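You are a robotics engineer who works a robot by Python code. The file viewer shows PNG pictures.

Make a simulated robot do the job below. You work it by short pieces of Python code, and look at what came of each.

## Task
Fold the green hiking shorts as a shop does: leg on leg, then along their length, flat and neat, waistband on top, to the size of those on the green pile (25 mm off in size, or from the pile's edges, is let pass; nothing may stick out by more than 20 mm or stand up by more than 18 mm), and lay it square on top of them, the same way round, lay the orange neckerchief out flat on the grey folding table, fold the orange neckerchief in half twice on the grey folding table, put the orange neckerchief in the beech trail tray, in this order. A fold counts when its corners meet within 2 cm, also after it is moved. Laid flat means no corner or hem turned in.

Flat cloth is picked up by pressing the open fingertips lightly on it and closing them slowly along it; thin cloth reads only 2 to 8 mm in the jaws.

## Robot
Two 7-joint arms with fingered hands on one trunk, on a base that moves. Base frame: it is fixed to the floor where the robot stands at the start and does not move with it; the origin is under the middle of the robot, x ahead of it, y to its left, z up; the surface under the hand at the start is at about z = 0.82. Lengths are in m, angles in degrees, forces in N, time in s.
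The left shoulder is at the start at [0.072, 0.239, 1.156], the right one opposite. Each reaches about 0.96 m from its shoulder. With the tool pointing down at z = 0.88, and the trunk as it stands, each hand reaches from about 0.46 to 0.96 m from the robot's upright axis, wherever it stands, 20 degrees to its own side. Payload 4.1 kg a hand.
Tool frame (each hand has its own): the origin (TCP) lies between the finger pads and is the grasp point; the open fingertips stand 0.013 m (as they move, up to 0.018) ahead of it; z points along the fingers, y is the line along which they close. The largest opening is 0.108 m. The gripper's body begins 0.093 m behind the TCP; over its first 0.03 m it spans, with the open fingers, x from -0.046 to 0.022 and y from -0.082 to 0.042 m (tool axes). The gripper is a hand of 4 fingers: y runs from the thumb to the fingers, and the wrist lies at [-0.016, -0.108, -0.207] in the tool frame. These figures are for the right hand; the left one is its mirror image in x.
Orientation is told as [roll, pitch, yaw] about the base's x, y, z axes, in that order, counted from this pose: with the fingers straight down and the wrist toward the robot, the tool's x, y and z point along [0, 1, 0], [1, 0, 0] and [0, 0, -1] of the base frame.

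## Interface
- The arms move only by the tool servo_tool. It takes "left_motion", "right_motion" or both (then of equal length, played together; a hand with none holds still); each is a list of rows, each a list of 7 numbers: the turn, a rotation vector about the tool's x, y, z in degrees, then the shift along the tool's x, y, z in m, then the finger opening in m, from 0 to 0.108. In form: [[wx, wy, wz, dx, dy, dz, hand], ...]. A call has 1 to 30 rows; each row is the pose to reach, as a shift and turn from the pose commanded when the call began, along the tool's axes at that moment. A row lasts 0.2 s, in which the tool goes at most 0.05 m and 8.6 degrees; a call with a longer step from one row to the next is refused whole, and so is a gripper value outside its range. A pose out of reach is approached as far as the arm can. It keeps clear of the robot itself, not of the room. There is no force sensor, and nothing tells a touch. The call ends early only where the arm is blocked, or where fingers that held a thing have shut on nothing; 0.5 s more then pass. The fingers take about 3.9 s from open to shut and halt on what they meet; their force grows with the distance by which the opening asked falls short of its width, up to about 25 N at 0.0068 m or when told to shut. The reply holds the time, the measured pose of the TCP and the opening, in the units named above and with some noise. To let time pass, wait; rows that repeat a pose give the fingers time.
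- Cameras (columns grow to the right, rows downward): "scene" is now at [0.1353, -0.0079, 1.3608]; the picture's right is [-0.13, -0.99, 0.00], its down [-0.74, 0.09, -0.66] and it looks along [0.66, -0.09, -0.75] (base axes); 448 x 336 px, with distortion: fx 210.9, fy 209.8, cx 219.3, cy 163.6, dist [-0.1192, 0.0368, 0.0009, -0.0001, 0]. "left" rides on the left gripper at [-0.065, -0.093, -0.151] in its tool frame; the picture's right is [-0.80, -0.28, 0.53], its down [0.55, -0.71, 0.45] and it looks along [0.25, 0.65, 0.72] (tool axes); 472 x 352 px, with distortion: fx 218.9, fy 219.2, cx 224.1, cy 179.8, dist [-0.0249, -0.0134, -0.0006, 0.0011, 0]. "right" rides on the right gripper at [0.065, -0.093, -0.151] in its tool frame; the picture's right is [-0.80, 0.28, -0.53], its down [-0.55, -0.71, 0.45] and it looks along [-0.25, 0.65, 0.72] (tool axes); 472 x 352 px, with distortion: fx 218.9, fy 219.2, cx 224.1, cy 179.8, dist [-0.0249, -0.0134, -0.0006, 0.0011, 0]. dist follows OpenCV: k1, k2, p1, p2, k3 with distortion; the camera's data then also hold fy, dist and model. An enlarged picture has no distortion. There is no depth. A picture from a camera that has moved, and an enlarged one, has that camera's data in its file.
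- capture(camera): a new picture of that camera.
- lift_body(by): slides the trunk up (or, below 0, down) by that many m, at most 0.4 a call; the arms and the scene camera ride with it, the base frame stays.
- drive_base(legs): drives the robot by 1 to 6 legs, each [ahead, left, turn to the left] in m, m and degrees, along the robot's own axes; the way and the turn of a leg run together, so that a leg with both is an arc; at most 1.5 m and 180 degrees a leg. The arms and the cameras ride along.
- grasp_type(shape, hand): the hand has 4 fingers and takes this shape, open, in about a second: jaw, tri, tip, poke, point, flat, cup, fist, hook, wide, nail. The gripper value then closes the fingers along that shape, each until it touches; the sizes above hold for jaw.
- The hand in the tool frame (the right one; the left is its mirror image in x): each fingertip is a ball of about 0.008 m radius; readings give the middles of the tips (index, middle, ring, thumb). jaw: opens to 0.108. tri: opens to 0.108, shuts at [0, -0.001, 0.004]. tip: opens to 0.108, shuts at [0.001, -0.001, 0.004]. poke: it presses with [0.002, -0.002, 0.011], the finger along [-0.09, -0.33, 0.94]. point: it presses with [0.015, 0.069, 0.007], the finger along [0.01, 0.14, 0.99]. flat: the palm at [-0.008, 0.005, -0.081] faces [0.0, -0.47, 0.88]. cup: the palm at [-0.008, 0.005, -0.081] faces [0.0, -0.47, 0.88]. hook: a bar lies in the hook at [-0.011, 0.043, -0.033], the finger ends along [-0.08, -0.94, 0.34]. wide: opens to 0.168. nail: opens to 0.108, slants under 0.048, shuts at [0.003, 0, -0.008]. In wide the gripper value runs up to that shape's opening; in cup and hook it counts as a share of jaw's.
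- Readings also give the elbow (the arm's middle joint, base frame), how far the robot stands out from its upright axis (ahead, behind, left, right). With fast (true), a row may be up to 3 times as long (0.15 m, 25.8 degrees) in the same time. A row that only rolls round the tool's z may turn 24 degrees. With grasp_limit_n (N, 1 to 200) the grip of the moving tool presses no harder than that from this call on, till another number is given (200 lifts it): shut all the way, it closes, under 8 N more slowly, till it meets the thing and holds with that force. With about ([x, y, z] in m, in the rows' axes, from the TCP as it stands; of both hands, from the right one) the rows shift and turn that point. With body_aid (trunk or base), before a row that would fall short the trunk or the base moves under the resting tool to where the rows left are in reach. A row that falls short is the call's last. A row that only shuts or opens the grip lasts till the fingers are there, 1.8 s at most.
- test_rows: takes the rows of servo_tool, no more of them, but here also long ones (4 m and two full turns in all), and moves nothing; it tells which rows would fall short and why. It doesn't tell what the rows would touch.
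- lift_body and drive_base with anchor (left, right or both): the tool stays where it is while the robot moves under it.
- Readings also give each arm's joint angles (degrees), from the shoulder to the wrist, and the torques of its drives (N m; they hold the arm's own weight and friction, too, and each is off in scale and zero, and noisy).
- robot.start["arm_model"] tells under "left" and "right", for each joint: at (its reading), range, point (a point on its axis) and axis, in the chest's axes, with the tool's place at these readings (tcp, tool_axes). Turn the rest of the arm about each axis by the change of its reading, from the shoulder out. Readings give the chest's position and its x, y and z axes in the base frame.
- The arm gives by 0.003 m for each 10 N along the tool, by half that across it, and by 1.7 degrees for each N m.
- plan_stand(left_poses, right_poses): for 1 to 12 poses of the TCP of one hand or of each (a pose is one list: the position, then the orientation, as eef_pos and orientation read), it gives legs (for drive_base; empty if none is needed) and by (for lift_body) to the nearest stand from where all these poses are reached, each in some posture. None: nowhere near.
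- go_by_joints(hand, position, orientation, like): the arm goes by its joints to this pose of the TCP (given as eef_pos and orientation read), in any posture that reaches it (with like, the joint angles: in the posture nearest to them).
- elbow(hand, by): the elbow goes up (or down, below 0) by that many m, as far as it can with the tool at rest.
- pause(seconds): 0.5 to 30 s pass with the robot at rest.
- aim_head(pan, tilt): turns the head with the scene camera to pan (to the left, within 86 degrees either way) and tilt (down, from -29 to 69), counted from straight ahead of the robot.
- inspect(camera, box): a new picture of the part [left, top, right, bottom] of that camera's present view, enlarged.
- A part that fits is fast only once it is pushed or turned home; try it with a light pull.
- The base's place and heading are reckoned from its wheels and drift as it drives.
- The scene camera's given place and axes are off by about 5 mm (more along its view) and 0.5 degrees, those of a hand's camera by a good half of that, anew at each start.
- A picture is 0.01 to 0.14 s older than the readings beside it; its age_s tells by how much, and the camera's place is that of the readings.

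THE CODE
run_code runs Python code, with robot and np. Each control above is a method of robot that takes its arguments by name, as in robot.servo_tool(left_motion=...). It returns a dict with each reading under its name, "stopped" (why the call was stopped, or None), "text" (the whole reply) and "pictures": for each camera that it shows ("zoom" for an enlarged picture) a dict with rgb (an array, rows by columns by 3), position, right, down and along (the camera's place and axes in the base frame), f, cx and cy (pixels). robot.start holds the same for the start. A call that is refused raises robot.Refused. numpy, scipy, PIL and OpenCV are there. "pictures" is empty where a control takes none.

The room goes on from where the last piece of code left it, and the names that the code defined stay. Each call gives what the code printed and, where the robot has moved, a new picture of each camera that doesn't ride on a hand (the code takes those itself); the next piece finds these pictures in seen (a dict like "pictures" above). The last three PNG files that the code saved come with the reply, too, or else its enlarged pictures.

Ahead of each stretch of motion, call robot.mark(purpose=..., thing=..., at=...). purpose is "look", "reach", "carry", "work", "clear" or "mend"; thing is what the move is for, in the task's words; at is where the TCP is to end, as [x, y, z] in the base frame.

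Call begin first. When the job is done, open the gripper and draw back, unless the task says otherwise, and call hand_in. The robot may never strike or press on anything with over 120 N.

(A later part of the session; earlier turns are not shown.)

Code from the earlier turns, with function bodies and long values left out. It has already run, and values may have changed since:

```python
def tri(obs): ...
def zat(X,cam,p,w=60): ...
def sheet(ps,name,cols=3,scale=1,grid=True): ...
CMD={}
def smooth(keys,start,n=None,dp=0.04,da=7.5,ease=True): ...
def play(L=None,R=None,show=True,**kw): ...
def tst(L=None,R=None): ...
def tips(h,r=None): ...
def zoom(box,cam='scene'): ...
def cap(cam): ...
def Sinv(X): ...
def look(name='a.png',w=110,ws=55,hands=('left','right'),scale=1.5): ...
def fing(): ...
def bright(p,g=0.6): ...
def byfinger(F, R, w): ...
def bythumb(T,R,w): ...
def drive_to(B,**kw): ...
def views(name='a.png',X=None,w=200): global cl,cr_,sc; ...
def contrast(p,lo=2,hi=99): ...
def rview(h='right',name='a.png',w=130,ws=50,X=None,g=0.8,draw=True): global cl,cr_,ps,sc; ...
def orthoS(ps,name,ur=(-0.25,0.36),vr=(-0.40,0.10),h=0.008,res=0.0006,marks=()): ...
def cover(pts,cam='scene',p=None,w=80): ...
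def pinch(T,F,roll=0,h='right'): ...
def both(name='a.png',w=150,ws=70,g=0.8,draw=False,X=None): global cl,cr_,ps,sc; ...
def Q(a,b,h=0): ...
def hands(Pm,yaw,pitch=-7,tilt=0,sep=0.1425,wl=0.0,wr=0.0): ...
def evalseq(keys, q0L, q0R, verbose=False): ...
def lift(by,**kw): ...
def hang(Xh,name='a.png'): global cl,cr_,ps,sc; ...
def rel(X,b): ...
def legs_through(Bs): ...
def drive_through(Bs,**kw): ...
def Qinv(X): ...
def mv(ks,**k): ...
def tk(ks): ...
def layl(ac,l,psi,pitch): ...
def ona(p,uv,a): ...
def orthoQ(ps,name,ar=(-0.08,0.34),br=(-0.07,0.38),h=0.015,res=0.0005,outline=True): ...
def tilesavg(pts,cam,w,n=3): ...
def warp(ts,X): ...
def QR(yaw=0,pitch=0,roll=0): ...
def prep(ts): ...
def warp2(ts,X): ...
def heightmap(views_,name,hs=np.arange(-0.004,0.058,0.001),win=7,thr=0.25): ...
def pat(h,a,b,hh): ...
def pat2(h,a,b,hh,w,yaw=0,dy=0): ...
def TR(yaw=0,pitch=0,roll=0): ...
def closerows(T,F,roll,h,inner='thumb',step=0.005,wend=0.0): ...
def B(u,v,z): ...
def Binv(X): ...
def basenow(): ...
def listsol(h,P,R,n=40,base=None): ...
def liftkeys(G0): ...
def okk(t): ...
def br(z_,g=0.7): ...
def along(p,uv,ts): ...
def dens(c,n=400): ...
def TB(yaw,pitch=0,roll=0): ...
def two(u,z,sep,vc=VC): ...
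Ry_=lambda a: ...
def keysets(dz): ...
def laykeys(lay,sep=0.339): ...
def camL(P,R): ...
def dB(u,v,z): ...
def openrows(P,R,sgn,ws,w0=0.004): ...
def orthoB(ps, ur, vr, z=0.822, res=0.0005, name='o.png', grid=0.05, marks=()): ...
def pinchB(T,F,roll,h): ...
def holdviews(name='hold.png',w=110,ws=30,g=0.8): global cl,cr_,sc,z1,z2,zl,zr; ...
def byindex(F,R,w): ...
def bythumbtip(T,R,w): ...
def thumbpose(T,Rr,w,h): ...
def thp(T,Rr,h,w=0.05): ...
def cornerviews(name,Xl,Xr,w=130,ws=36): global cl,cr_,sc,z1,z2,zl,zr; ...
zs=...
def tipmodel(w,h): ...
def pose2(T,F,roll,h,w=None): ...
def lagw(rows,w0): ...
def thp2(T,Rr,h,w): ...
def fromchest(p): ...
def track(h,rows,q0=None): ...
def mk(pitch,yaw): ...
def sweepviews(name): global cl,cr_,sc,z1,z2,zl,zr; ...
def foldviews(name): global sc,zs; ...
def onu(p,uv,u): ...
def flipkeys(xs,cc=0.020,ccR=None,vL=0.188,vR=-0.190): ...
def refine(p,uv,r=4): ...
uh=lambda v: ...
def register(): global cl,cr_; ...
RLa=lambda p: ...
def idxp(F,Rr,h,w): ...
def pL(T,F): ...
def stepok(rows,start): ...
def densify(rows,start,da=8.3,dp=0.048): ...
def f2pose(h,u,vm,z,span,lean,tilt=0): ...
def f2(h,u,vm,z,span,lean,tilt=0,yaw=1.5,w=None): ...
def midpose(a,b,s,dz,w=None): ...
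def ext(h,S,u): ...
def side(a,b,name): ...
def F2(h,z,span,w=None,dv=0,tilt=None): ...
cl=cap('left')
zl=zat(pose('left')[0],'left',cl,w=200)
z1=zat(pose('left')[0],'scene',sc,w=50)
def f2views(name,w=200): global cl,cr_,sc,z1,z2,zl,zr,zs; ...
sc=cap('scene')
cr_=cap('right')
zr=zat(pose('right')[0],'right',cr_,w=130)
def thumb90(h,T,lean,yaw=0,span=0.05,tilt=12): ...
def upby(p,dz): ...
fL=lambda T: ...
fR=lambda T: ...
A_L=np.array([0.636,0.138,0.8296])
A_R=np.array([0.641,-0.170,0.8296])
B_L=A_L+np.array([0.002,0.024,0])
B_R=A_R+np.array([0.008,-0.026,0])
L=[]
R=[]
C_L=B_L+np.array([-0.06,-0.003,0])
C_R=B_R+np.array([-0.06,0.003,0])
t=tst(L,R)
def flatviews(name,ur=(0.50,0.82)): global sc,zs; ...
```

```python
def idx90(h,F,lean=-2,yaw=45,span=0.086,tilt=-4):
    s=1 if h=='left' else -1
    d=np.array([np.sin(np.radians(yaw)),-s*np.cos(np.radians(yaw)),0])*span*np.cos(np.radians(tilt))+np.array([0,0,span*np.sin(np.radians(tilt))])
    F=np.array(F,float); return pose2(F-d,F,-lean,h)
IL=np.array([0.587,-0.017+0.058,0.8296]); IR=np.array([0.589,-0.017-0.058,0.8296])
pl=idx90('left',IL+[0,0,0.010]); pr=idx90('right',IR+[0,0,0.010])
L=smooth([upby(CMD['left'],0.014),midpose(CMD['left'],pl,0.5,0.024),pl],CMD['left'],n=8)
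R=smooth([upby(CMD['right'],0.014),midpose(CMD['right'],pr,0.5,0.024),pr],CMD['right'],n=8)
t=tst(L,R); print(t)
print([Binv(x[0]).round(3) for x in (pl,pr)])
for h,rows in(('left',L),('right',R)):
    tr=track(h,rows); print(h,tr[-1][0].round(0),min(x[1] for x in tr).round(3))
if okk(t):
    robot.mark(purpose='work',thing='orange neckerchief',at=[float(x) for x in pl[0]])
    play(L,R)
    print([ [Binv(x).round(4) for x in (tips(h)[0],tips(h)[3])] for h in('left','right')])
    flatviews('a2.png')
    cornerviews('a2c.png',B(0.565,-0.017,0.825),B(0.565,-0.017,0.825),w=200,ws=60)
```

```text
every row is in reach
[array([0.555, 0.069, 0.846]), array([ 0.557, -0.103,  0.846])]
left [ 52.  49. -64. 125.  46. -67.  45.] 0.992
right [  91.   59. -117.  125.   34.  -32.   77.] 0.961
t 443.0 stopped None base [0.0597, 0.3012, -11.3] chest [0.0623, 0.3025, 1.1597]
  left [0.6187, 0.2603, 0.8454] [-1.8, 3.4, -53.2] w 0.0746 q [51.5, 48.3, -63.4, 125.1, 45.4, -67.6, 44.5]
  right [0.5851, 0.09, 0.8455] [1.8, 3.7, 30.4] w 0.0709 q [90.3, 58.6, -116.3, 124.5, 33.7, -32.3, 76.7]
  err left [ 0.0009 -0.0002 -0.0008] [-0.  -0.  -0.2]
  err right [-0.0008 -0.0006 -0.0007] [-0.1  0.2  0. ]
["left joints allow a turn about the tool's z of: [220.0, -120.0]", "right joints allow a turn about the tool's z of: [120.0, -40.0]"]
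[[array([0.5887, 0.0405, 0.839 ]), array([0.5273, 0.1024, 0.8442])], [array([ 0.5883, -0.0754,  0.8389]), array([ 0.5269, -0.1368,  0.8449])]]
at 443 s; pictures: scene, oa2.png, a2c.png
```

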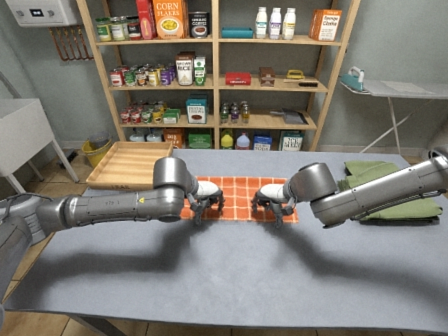

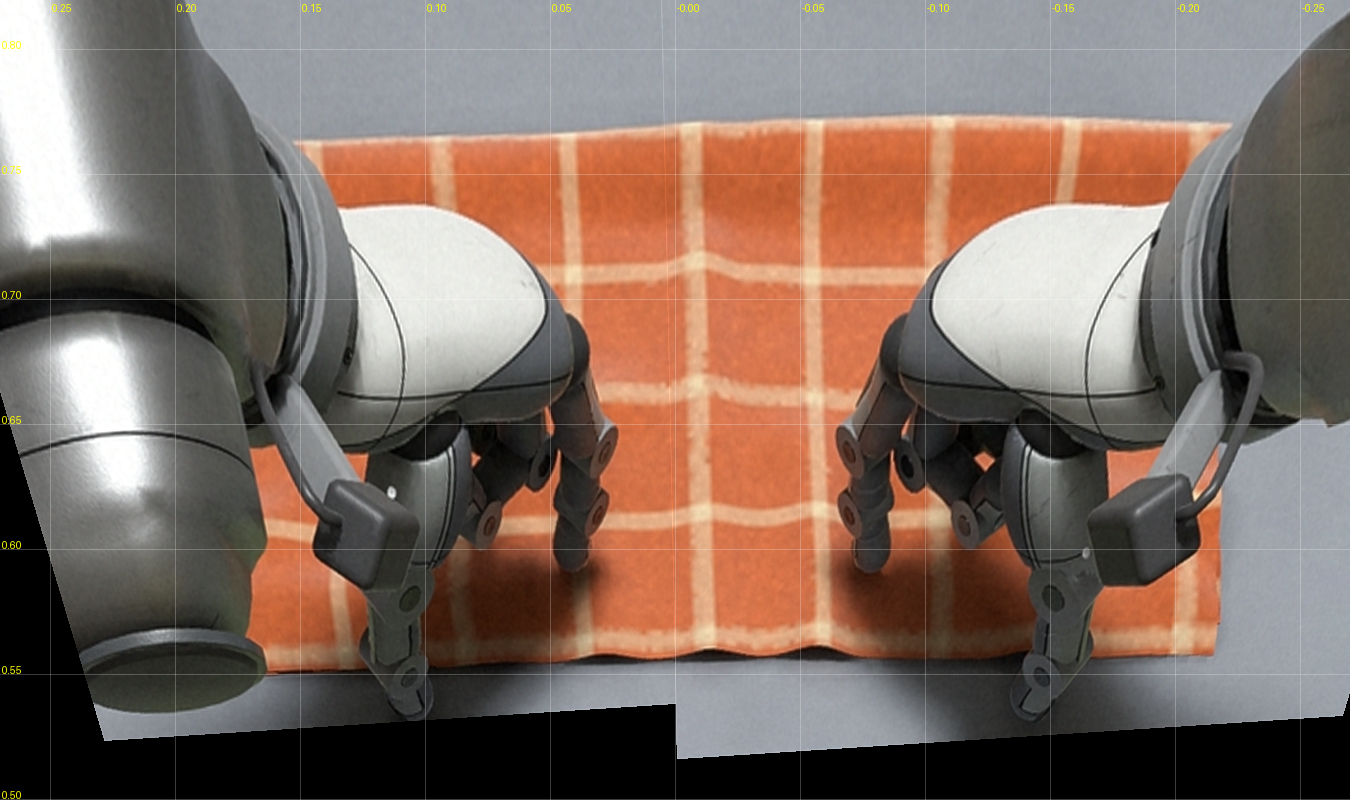

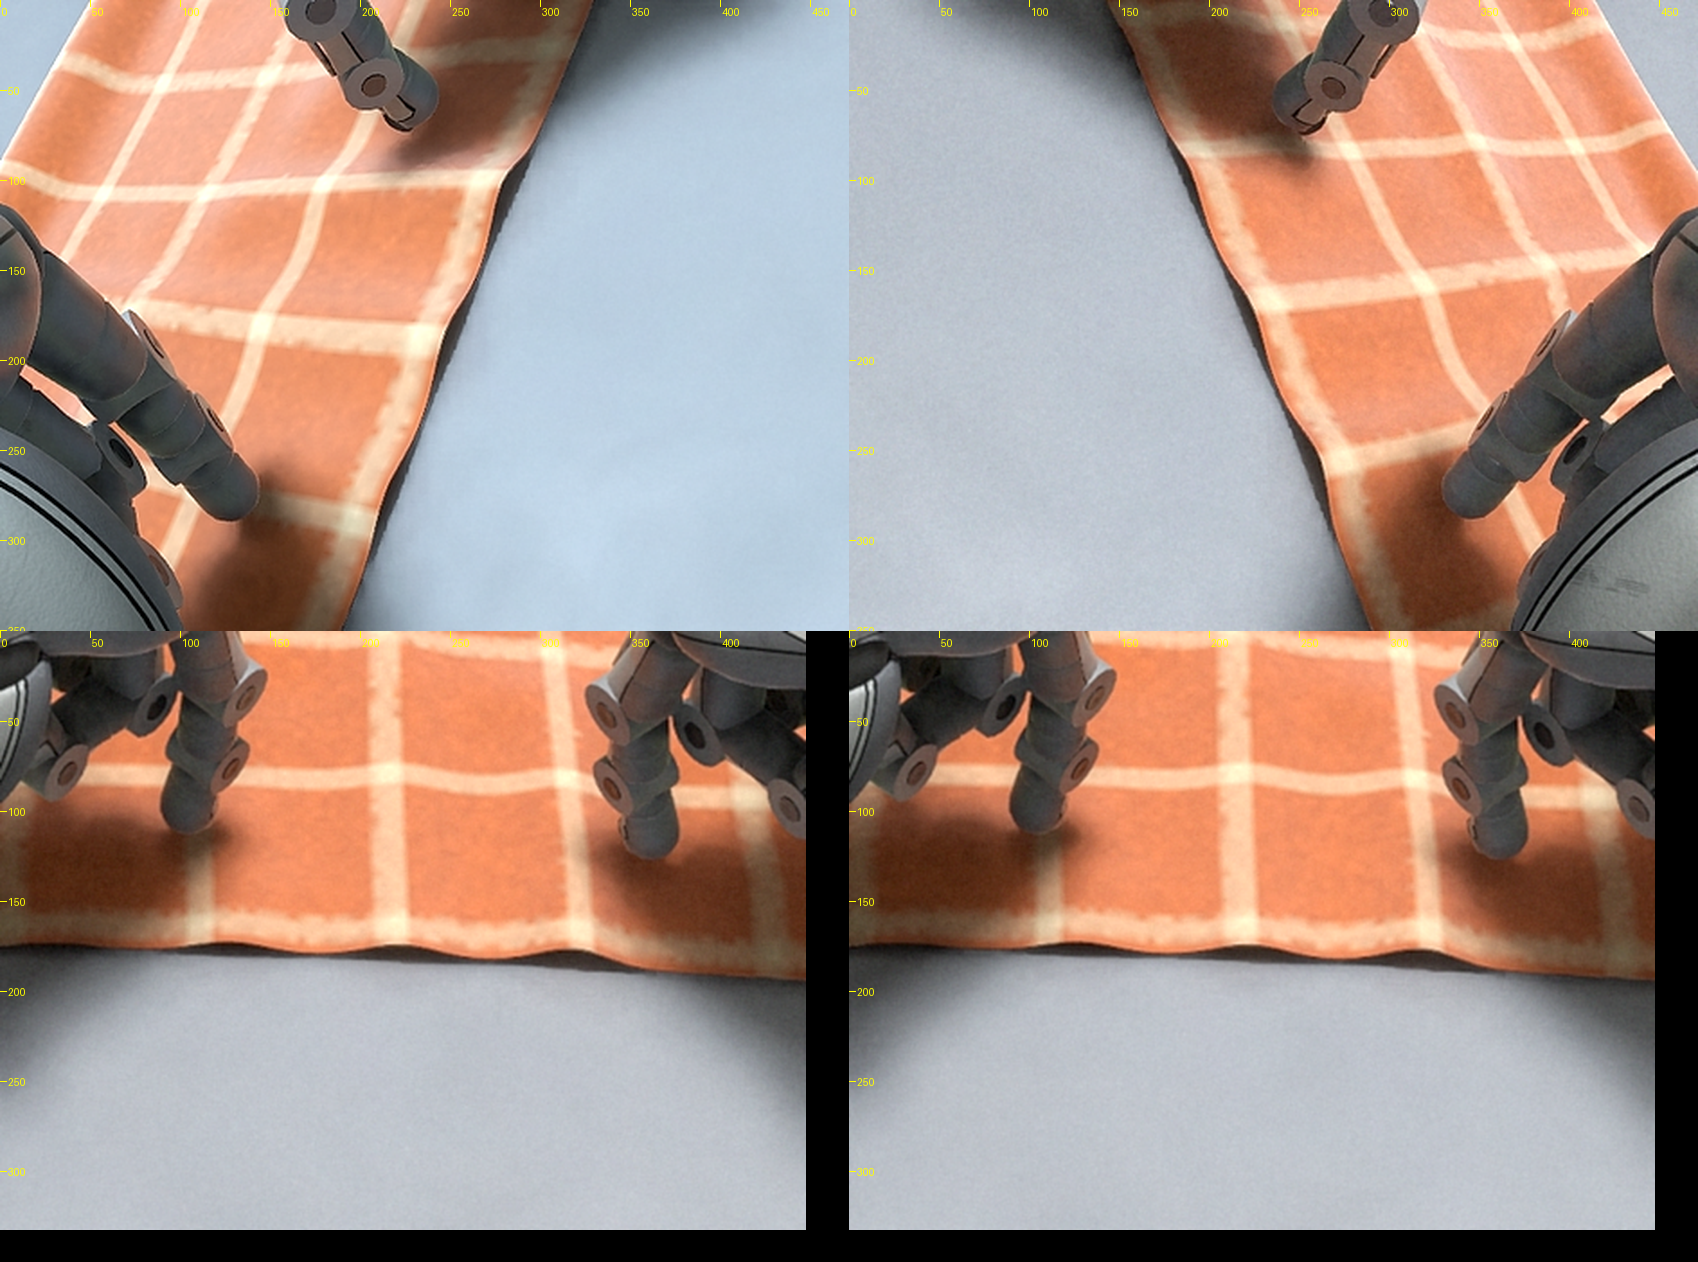

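```python
IL=np.array([0.584,-0.016+0.045,0.8296]); IR=np.array([0.587,-0.016-0.045,0.8296])
def sq(h,I,s):
    f=lambda F: idx90(h,F)
    rows=smooth([f(I+[0,0,0.005])],CMD[h],n=2)+[f(I+[0,0,0.002]),f(I),f(I)]
    rows+=[f(I+[0,s*d,0]) for d in (0.002,0.004,0.006,0.008,0.010)]
    return rows
L=sq('left',IL,-1); R=sq('right',IR,1)
t=tst(L,R); print(t)
if okk(t):
    play(L,R)
    print([ [Binv(x).round(4) for x in (tips(h)[0],tips(h)[3])] for h in('left','right')])
    flatviews('a3.png')
    cornerviews('a3c.png',B(0.565,-0.017,0.825),B(0.565,-0.017,0.825),w=160,ws=45)
```

```text
every row is in reach
t 445.3 stopped None base [0.0597, 0.3012, -11.3] chest [0.062, 0.3026, 1.1597]
  left [0.6117, 0.2397, 0.8355] [-1.8, 3.3, -53.2] w 0.0739 q [51.3, 44.9, -64.7, 123.8, 42.7, -68.6, 45.9]
  right [0.5874, 0.1145, 0.8362] [1.8, 3.7, 30.5] w 0.0716 q [88.5, 55.1, -114.3, 123.6, 32.6, -34.8, 78.7]
  err left [ 0.0012  0.0002 -0.0007] [-0.1 -0.1 -0.2]
  err right [-0.0012 -0.      0.    ] [-0.1  0.2  0.1]
["left joints allow a turn about the tool's z of: [220.0, -110.0]", "right joints allow a turn about the tool's z of: [120.0, -360.0]"]
[[array([0.5859, 0.0189, 0.8292]), array([0.5245, 0.0809, 0.8342])], [array([ 0.5857, -0.0509,  0.8296]), array([ 0.5244, -0.1124,  0.8356])]]
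at 445 s; pictures: scene, oa3.png, a3c.png
```

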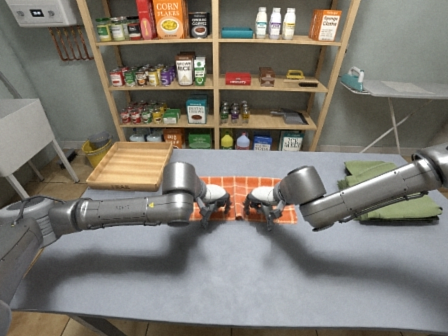

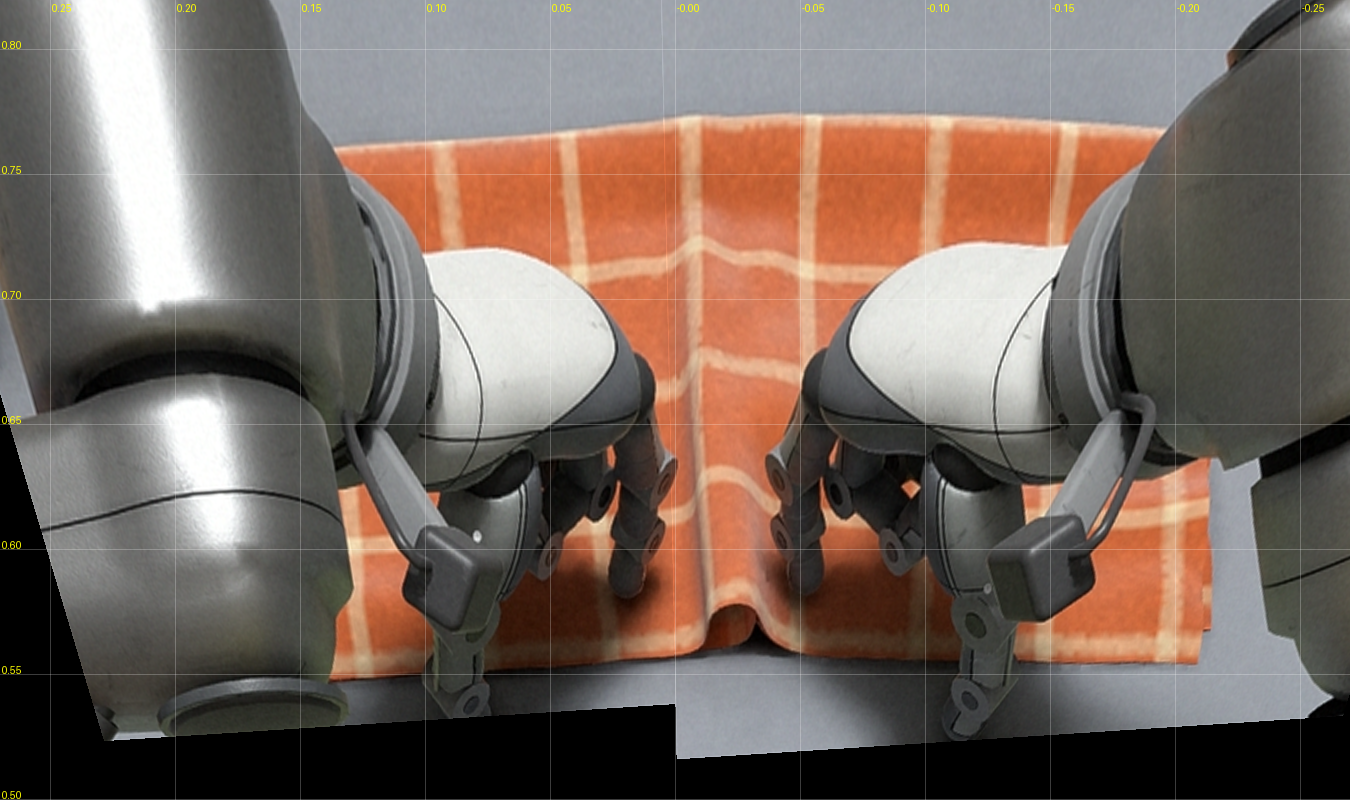

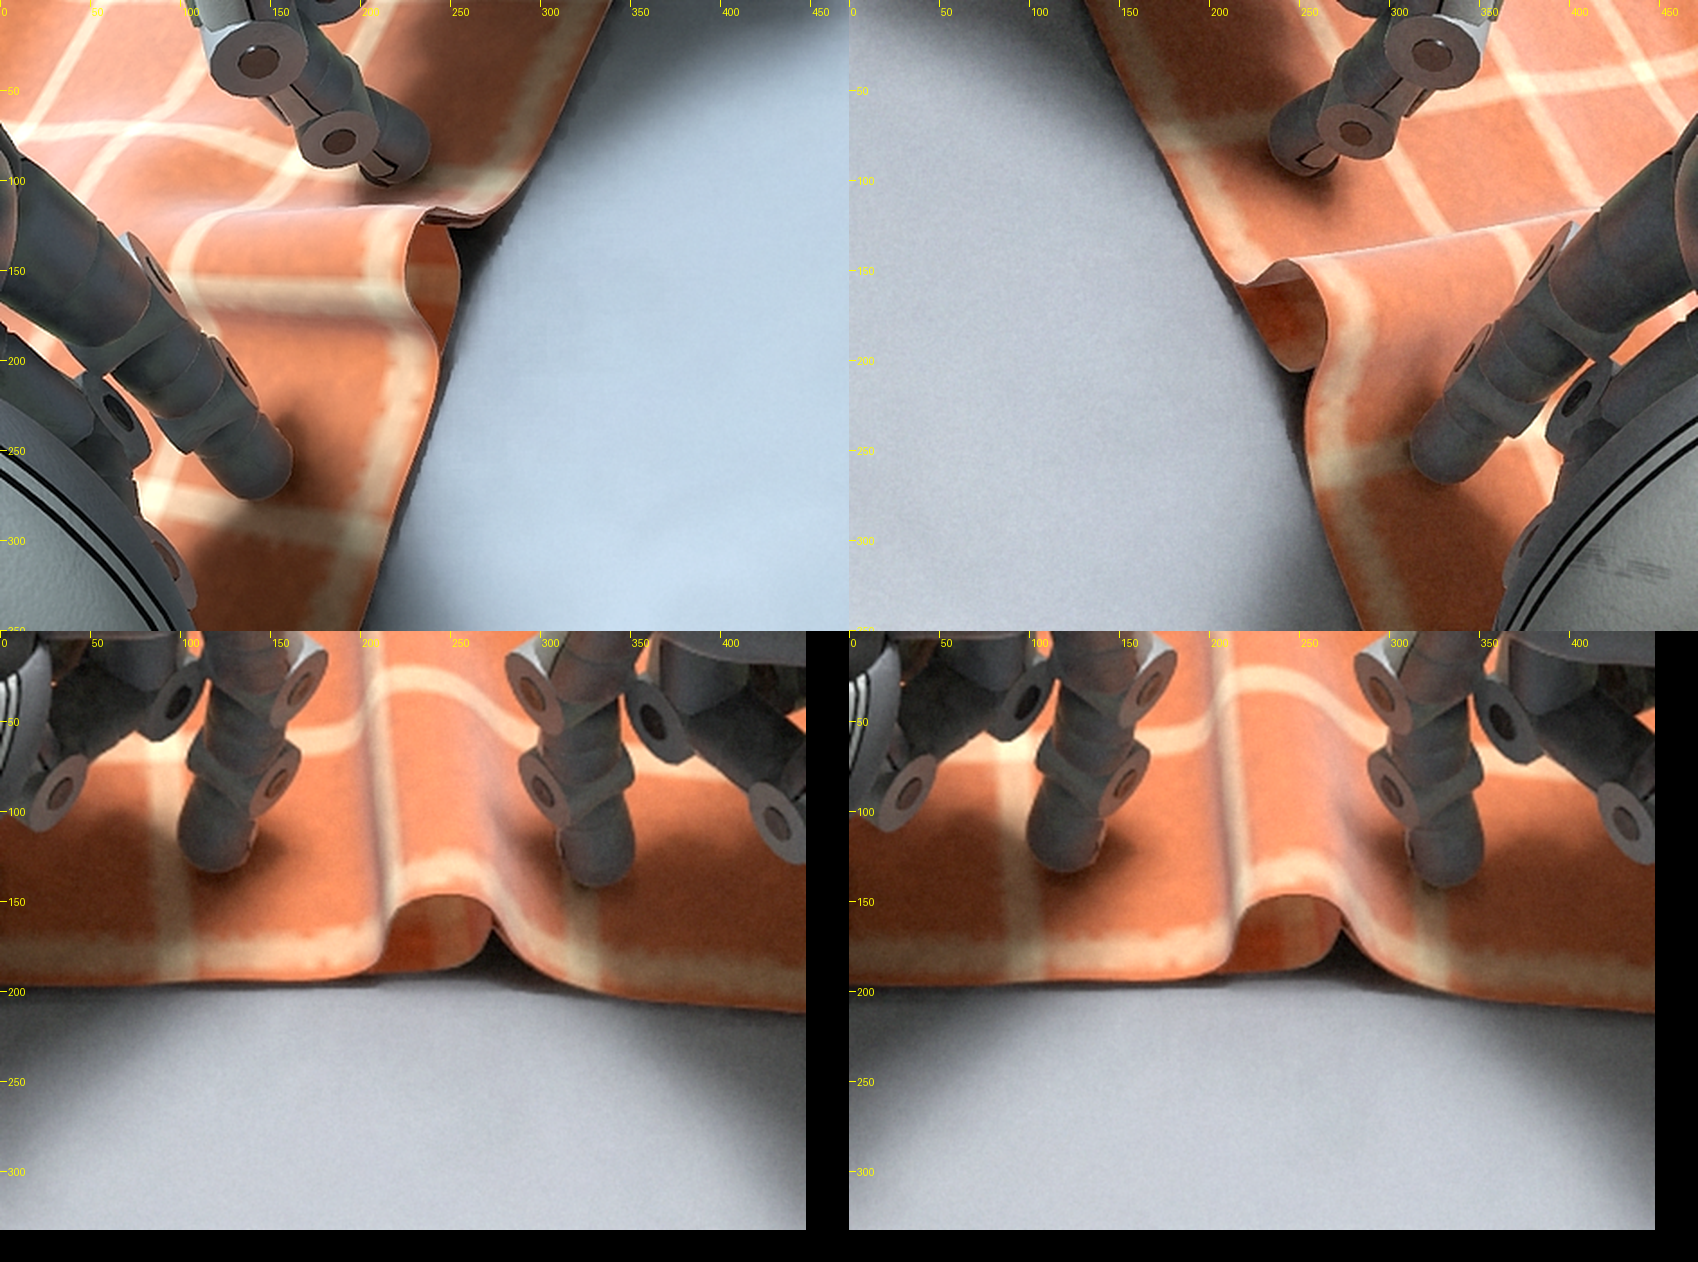

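```python
L=[idx90('left',IL+[0,-d,0]) for d in (0.012,0.014,0.016,0.018)]
R=[idx90('right',IR+[0,d,0]) for d in (0.012,0.014,0.016,0.018)]
t=tst(L,R); print(t)
if okk(t):
    play(L,R)
    print([ [Binv(x).round(4) for x in (tips(h)[0],tips(h)[3])] for h in('left','right')])
    flatviews('a4.png')
    cornerviews('a4c.png',B(0.56,-0.017,0.835),B(0.56,-0.017,0.835),w=100,ws=28)
```

```text
every row is in reach
t 446.5 stopped None base [0.0597, 0.3012, -11.3] chest [0.062, 0.3027, 1.1597]
  left [0.6103, 0.2321, 0.8355] [-1.8, 3.2, -53.2] w 0.0739 q [51.7, 43.8, -64.9, 123.3, 42.4, -69.1, 46.4]
  right [0.5893, 0.1222, 0.8363] [1.8, 3.7, 30.5] w 0.0716 q [88.6, 54.1, -113.9, 123.3, 33.0, -35.5, 79.1]
  err left [ 0.0013  0.0004 -0.0007] [-0.2 -0.1 -0.2]
  err right [-0.0009 -0.0002  0.0001] [-0.1  0.2  0.1]
["left joints allow a turn about the tool's z of: [200.0, -100.0]", "right joints allow a turn about the tool's z of: [120.0, -220.0]"]
[[array([0.586 , 0.0112, 0.8293]), array([0.5246, 0.0731, 0.8342])], [array([ 0.586 , -0.0429,  0.8297]), array([ 0.5247, -0.1045,  0.8357])]]
at 447 s; pictures: scene, oa4.png, a4c.png
```

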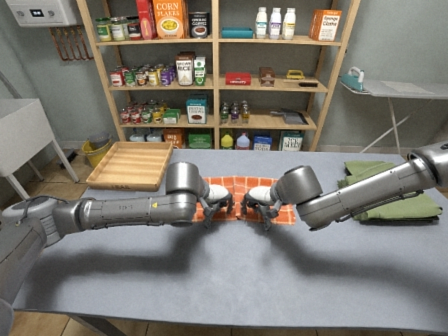

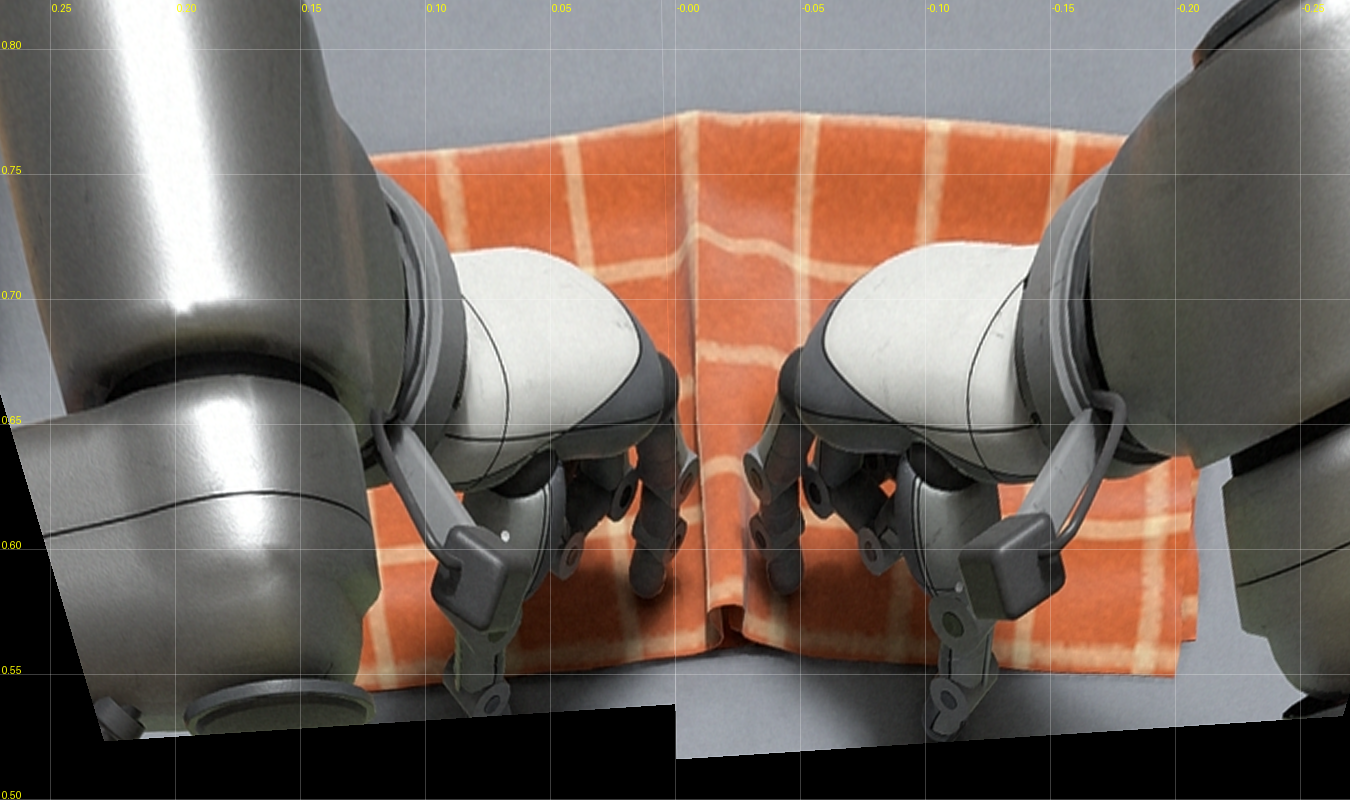

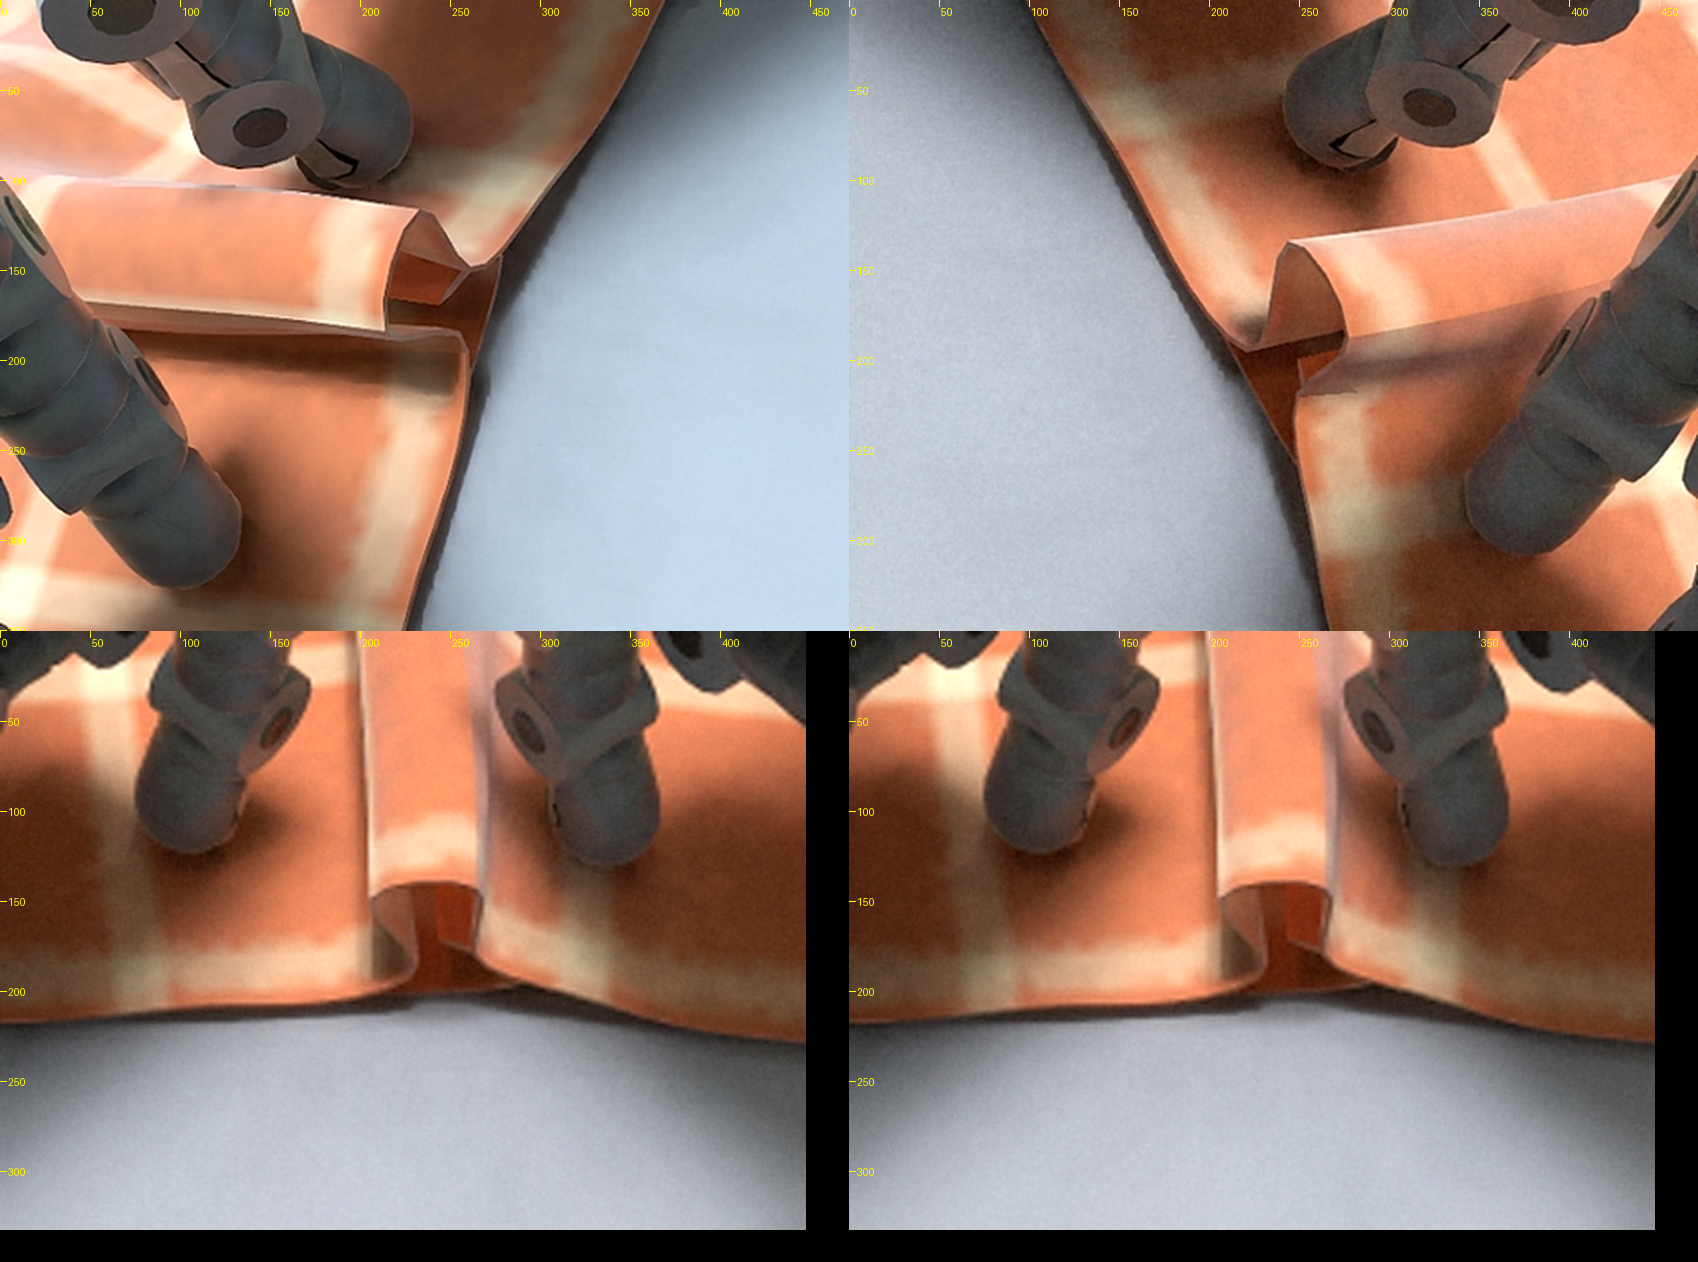

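```python
pts={'lower crest':[(zl,(244,168)),(zr,(252,213)),(z1,(244.5,172))],
'lower bottom fold':[(zl,(279,142)),(z1,(289,196))],
'top left corner':[(zl,(214,184)),(zr,(245,134)),(z1,(205.5,148))],
'top right corner':[(zl,(233,116)),(zr,(277,187)),(z1,(267,147))],
'top left neck':[(zl,(255,186)),(zr,(221,194)),(z1,(231,182))],
'top right neck':[(zl,(261,149)),(zr,(250,221)),(z1,(264,178))]}
for k,o in pts.items():
    X,e=tri([(p,np.array(uv,float)) for p,uv in o]); print(k,Binv(X).round(4),e)
X=B(0.562,-0.023,0.832)
a=zat(X,'left',cl,w=60); b=zat(X,'right',cr_,w=60); c=zat(X,'scene',sc,w=16)
d=zat(B(0.75,-0.015,0.835),'scene',sc,w=50)
sheet([br(a,0.6),br(b,0.6),br(c,0.6),br(d,0.9)],'a4d.png',2,1.8)
```

```text
lower crest [ 0.565  -0.0223  0.8276] [array([-2. ,  0.1]), array([ 0.5, -1.6]), array([1.7, 2.7])]
lower bottom fold [ 0.5636 -0.0325  0.8217] [array([-1.7, -1.1]), array([-0.4,  1.8])]
top left corner [ 0.5601 -0.0119  0.8424] [array([-3.3, -2.6]), array([-1.6,  1.4]), array([-1.5,  1.6])]
top right corner [ 0.56   -0.0254  0.845 ] [array([-0.6, -2.5]), array([-1.6,  3. ]), array([-3.2, -1.1])]
top left neck [ 0.5588 -0.0182  0.8305] [array([-0.9, -2.5]), array([ 4.6, -1.6]), array([-2. ,  5.9])]
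top right neck [ 0.5607 -0.0258  0.8315] [array([-2.6, -2.4]), array([-0.4,  0.9]), array([-1.6,  2.3])]
at 447 s; pictures: a4d.png
```

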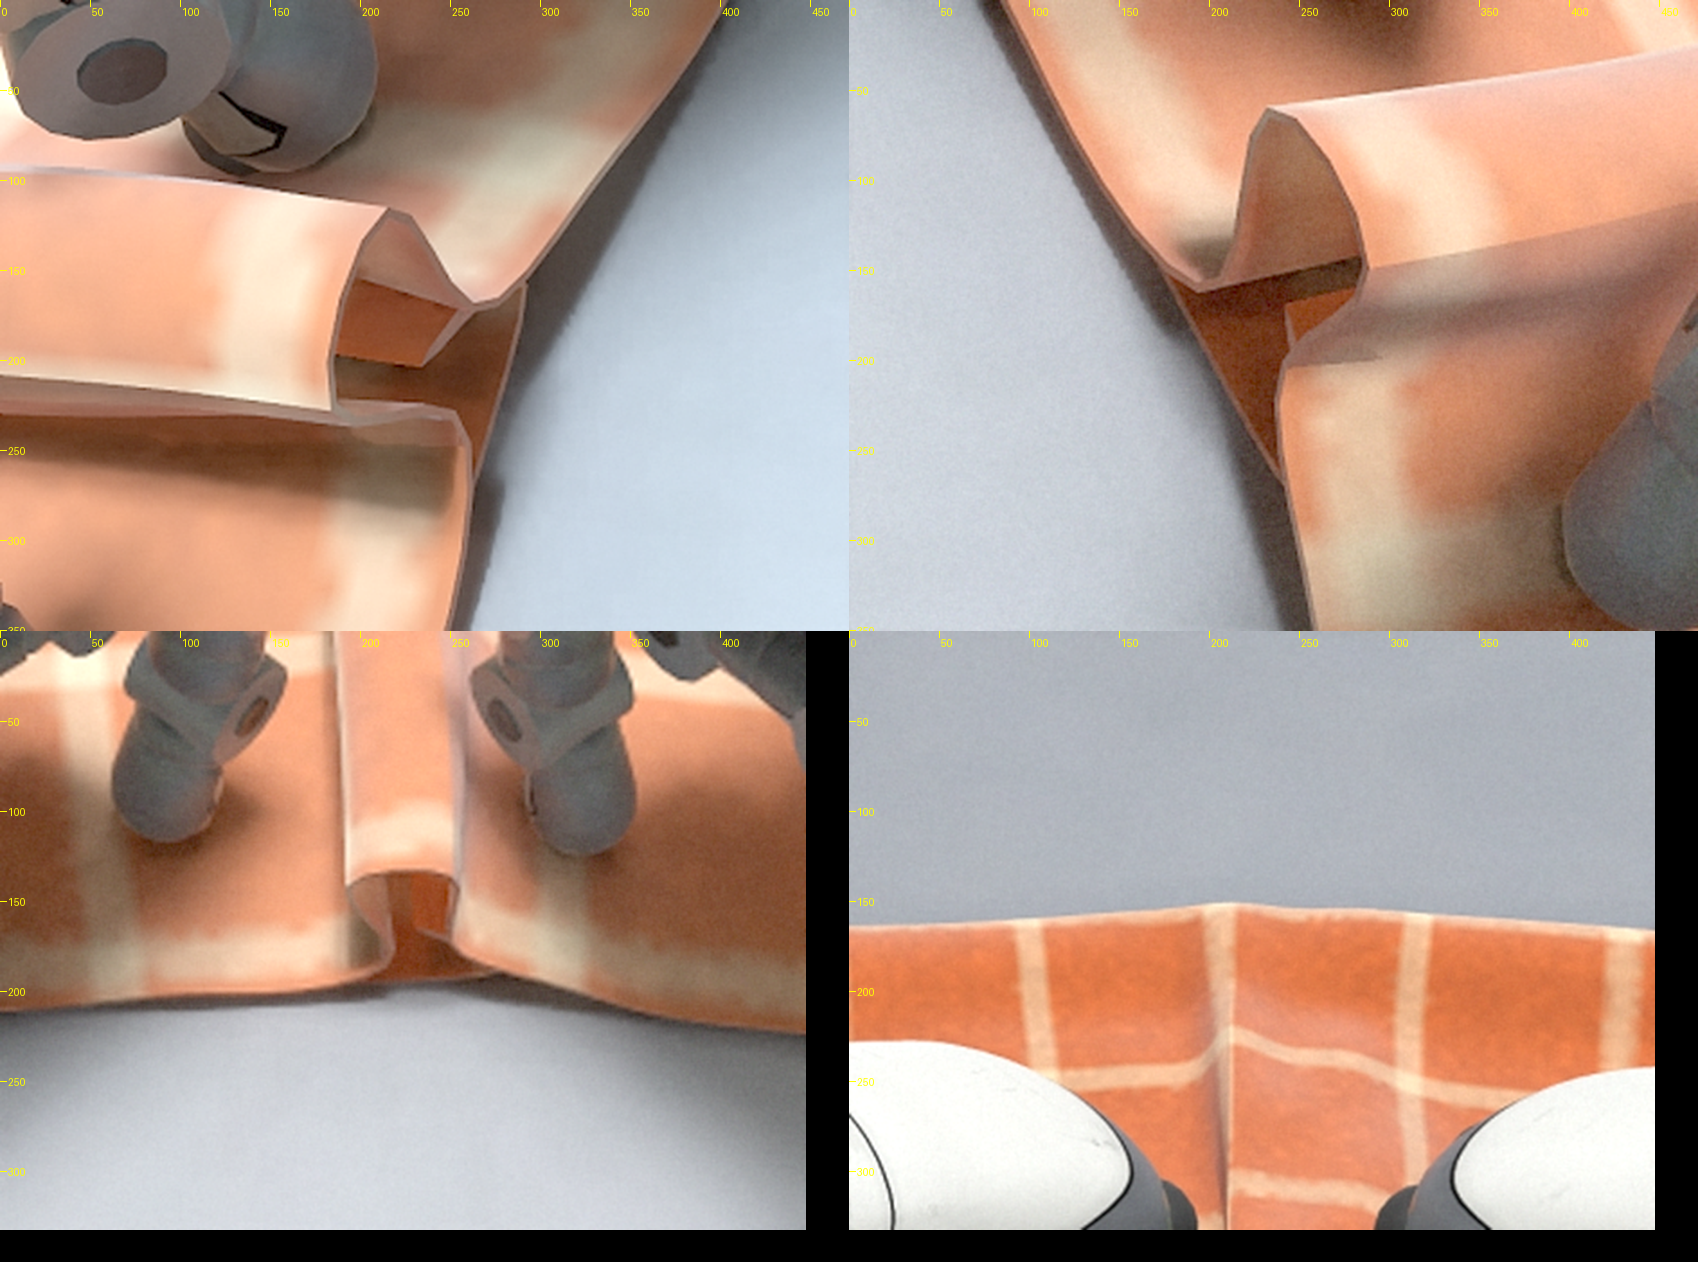

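```python
a0=IL+[0,-0.018,0]; b0=IR+[0,0.018,0]
dl=[0.003,0.007,0.011,0.014,0.015,0.015,0.015,0.015,0.015]
dr=[0.003,0.007,0.011,0.014,0.017,0.020,0.023,0.025,0.026]
du=[0,0,0,0,0.001,0.0025,0.004,0.005,0.005]
L=[idx90('left',a0+[0,d,0]) for d in dl]
R=[idx90('right',b0+[x,-d,0]) for d,x in zip(dr,du)]
t=tst(L,R); print(t)
if okk(t):
    robot.mark(purpose='mend',thing='orange neckerchief',at=[float(x) for x in R[-1][0]])
    play(L,R)
    IL2=a0+[0,0.015,0]; IR2=b0+[0.005,-0.026,0]
    print([ [Binv(x).round(4) for x in (tips(h)[0],tips(h)[3])] for h in('left','right')])
    flatviews('a5.png')
    cornerviews('a5c.png',B(0.56,-0.017,0.825),B(0.56,-0.017,0.825),w=160,ws=45)
```

```text
every row is in reach
t 448.8 stopped None base [0.0597, 0.3012, -11.3] chest [0.0619, 0.3027, 1.1592]
  left [0.6132, 0.2464, 0.8353] [-1.8, 3.3, -53.2] w 0.0719 q [50.9, 45.8, -64.3, 124.1, 43.1, -68.2, 45.3]
  right [0.5891, 0.096, 0.8359] [1.8, 3.6, 30.5] w 0.0709 q [89.1, 57.2, -115.9, 123.1, 32.5, -32.3, 77.5]
  err left [ 0.0013  0.     -0.0009] [-0.1 -0.1 -0.2]
  err right [-0.0009  0.0001 -0.0003] [-0.1  0.1  0.1]
["left joints allow a turn about the tool's z of: [220.0, -120.0]", "right joints allow a turn about the tool's z of: [120.0, -40.0]"]
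[[array([0.586 , 0.0258, 0.829 ]), array([0.5246, 0.0877, 0.834 ])], [array([ 0.591 , -0.0687,  0.8294]), array([ 0.5297, -0.131 ,  0.8362])]]
at 449 s; pictures: scene, oa5.png, a5c.png
```

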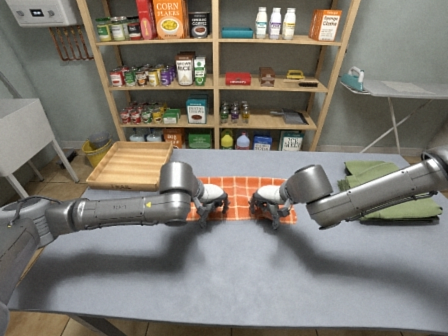

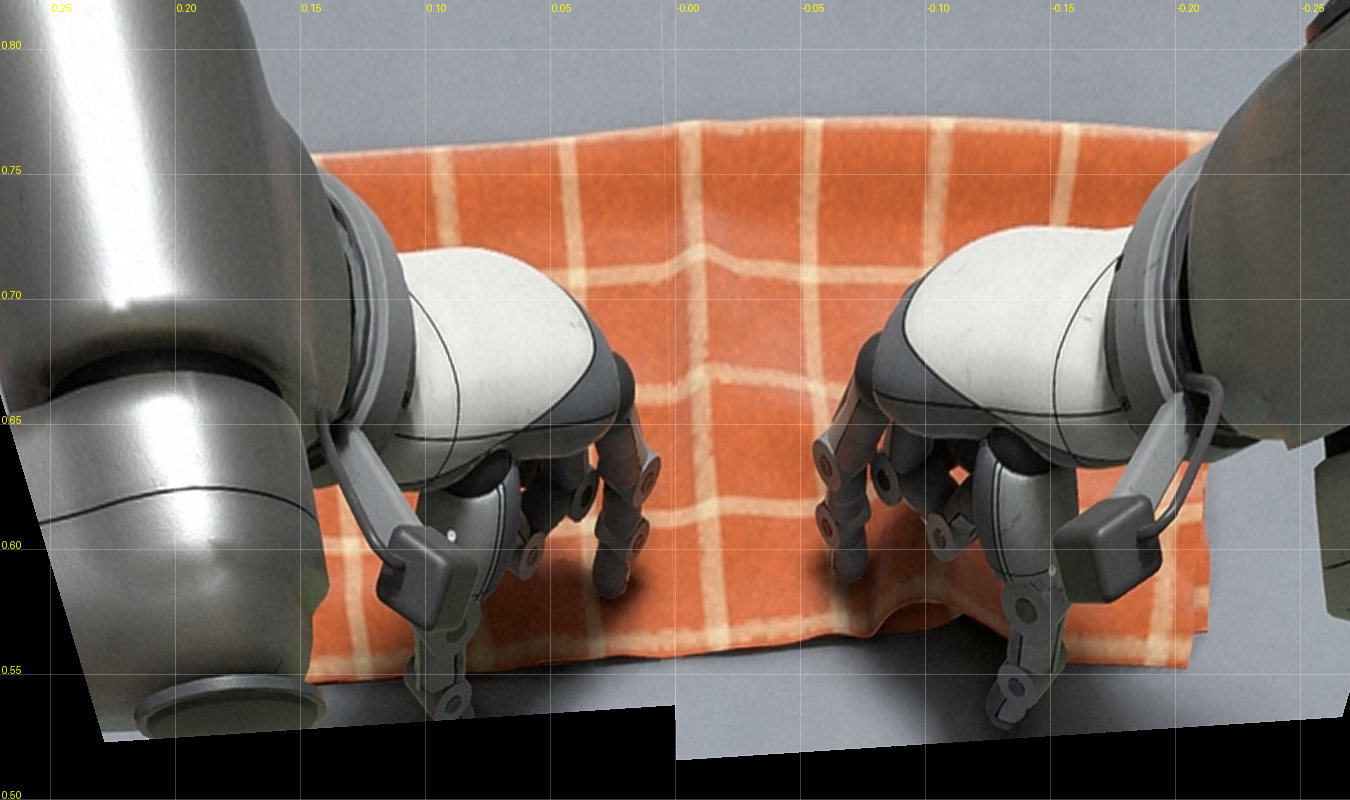

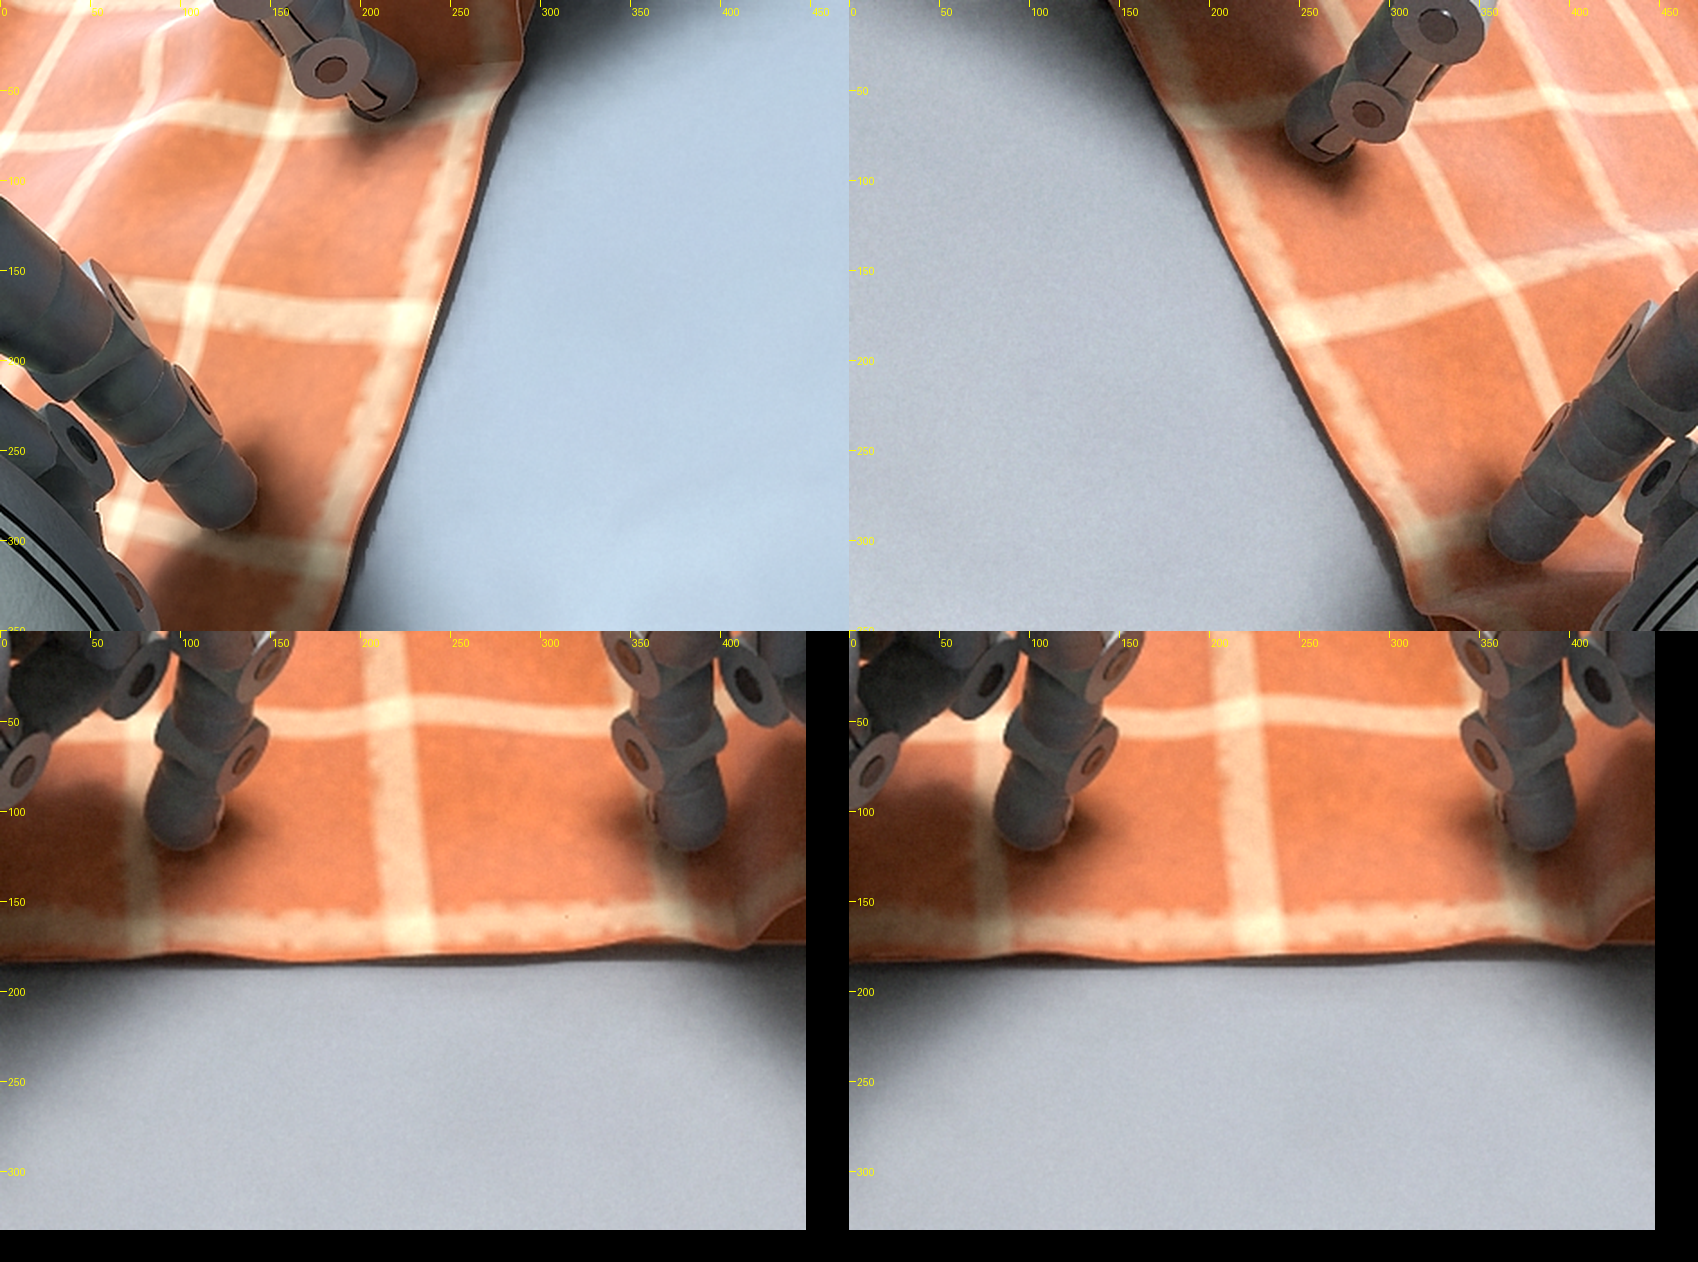

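```python
sc=cap('scene'); cl=cap('left'); cr_=cap('right')
print([ [Binv(x).round(4) for x in (tips(h)[0],tips(h)[3])] for h in('left','right')])
z1=zat(B(0.57,-0.11,0.83),'scene',sc,w=36); z2=zat(B(0.57,-0.19,0.825),'scene',sc,w=36)
sheet([br(cl,0.8),br(cr_,0.8),br(z1,0.6),br(z2,0.7)],'a5d.png',2,1.8)
```

```text
[[array([0.586 , 0.0258, 0.829 ]), array([0.5246, 0.0877, 0.834 ])], [array([ 0.591 , -0.0687,  0.8294]), array([ 0.5297, -0.131 ,  0.8362])]]
at 449 s; pictures: a5d.png
```

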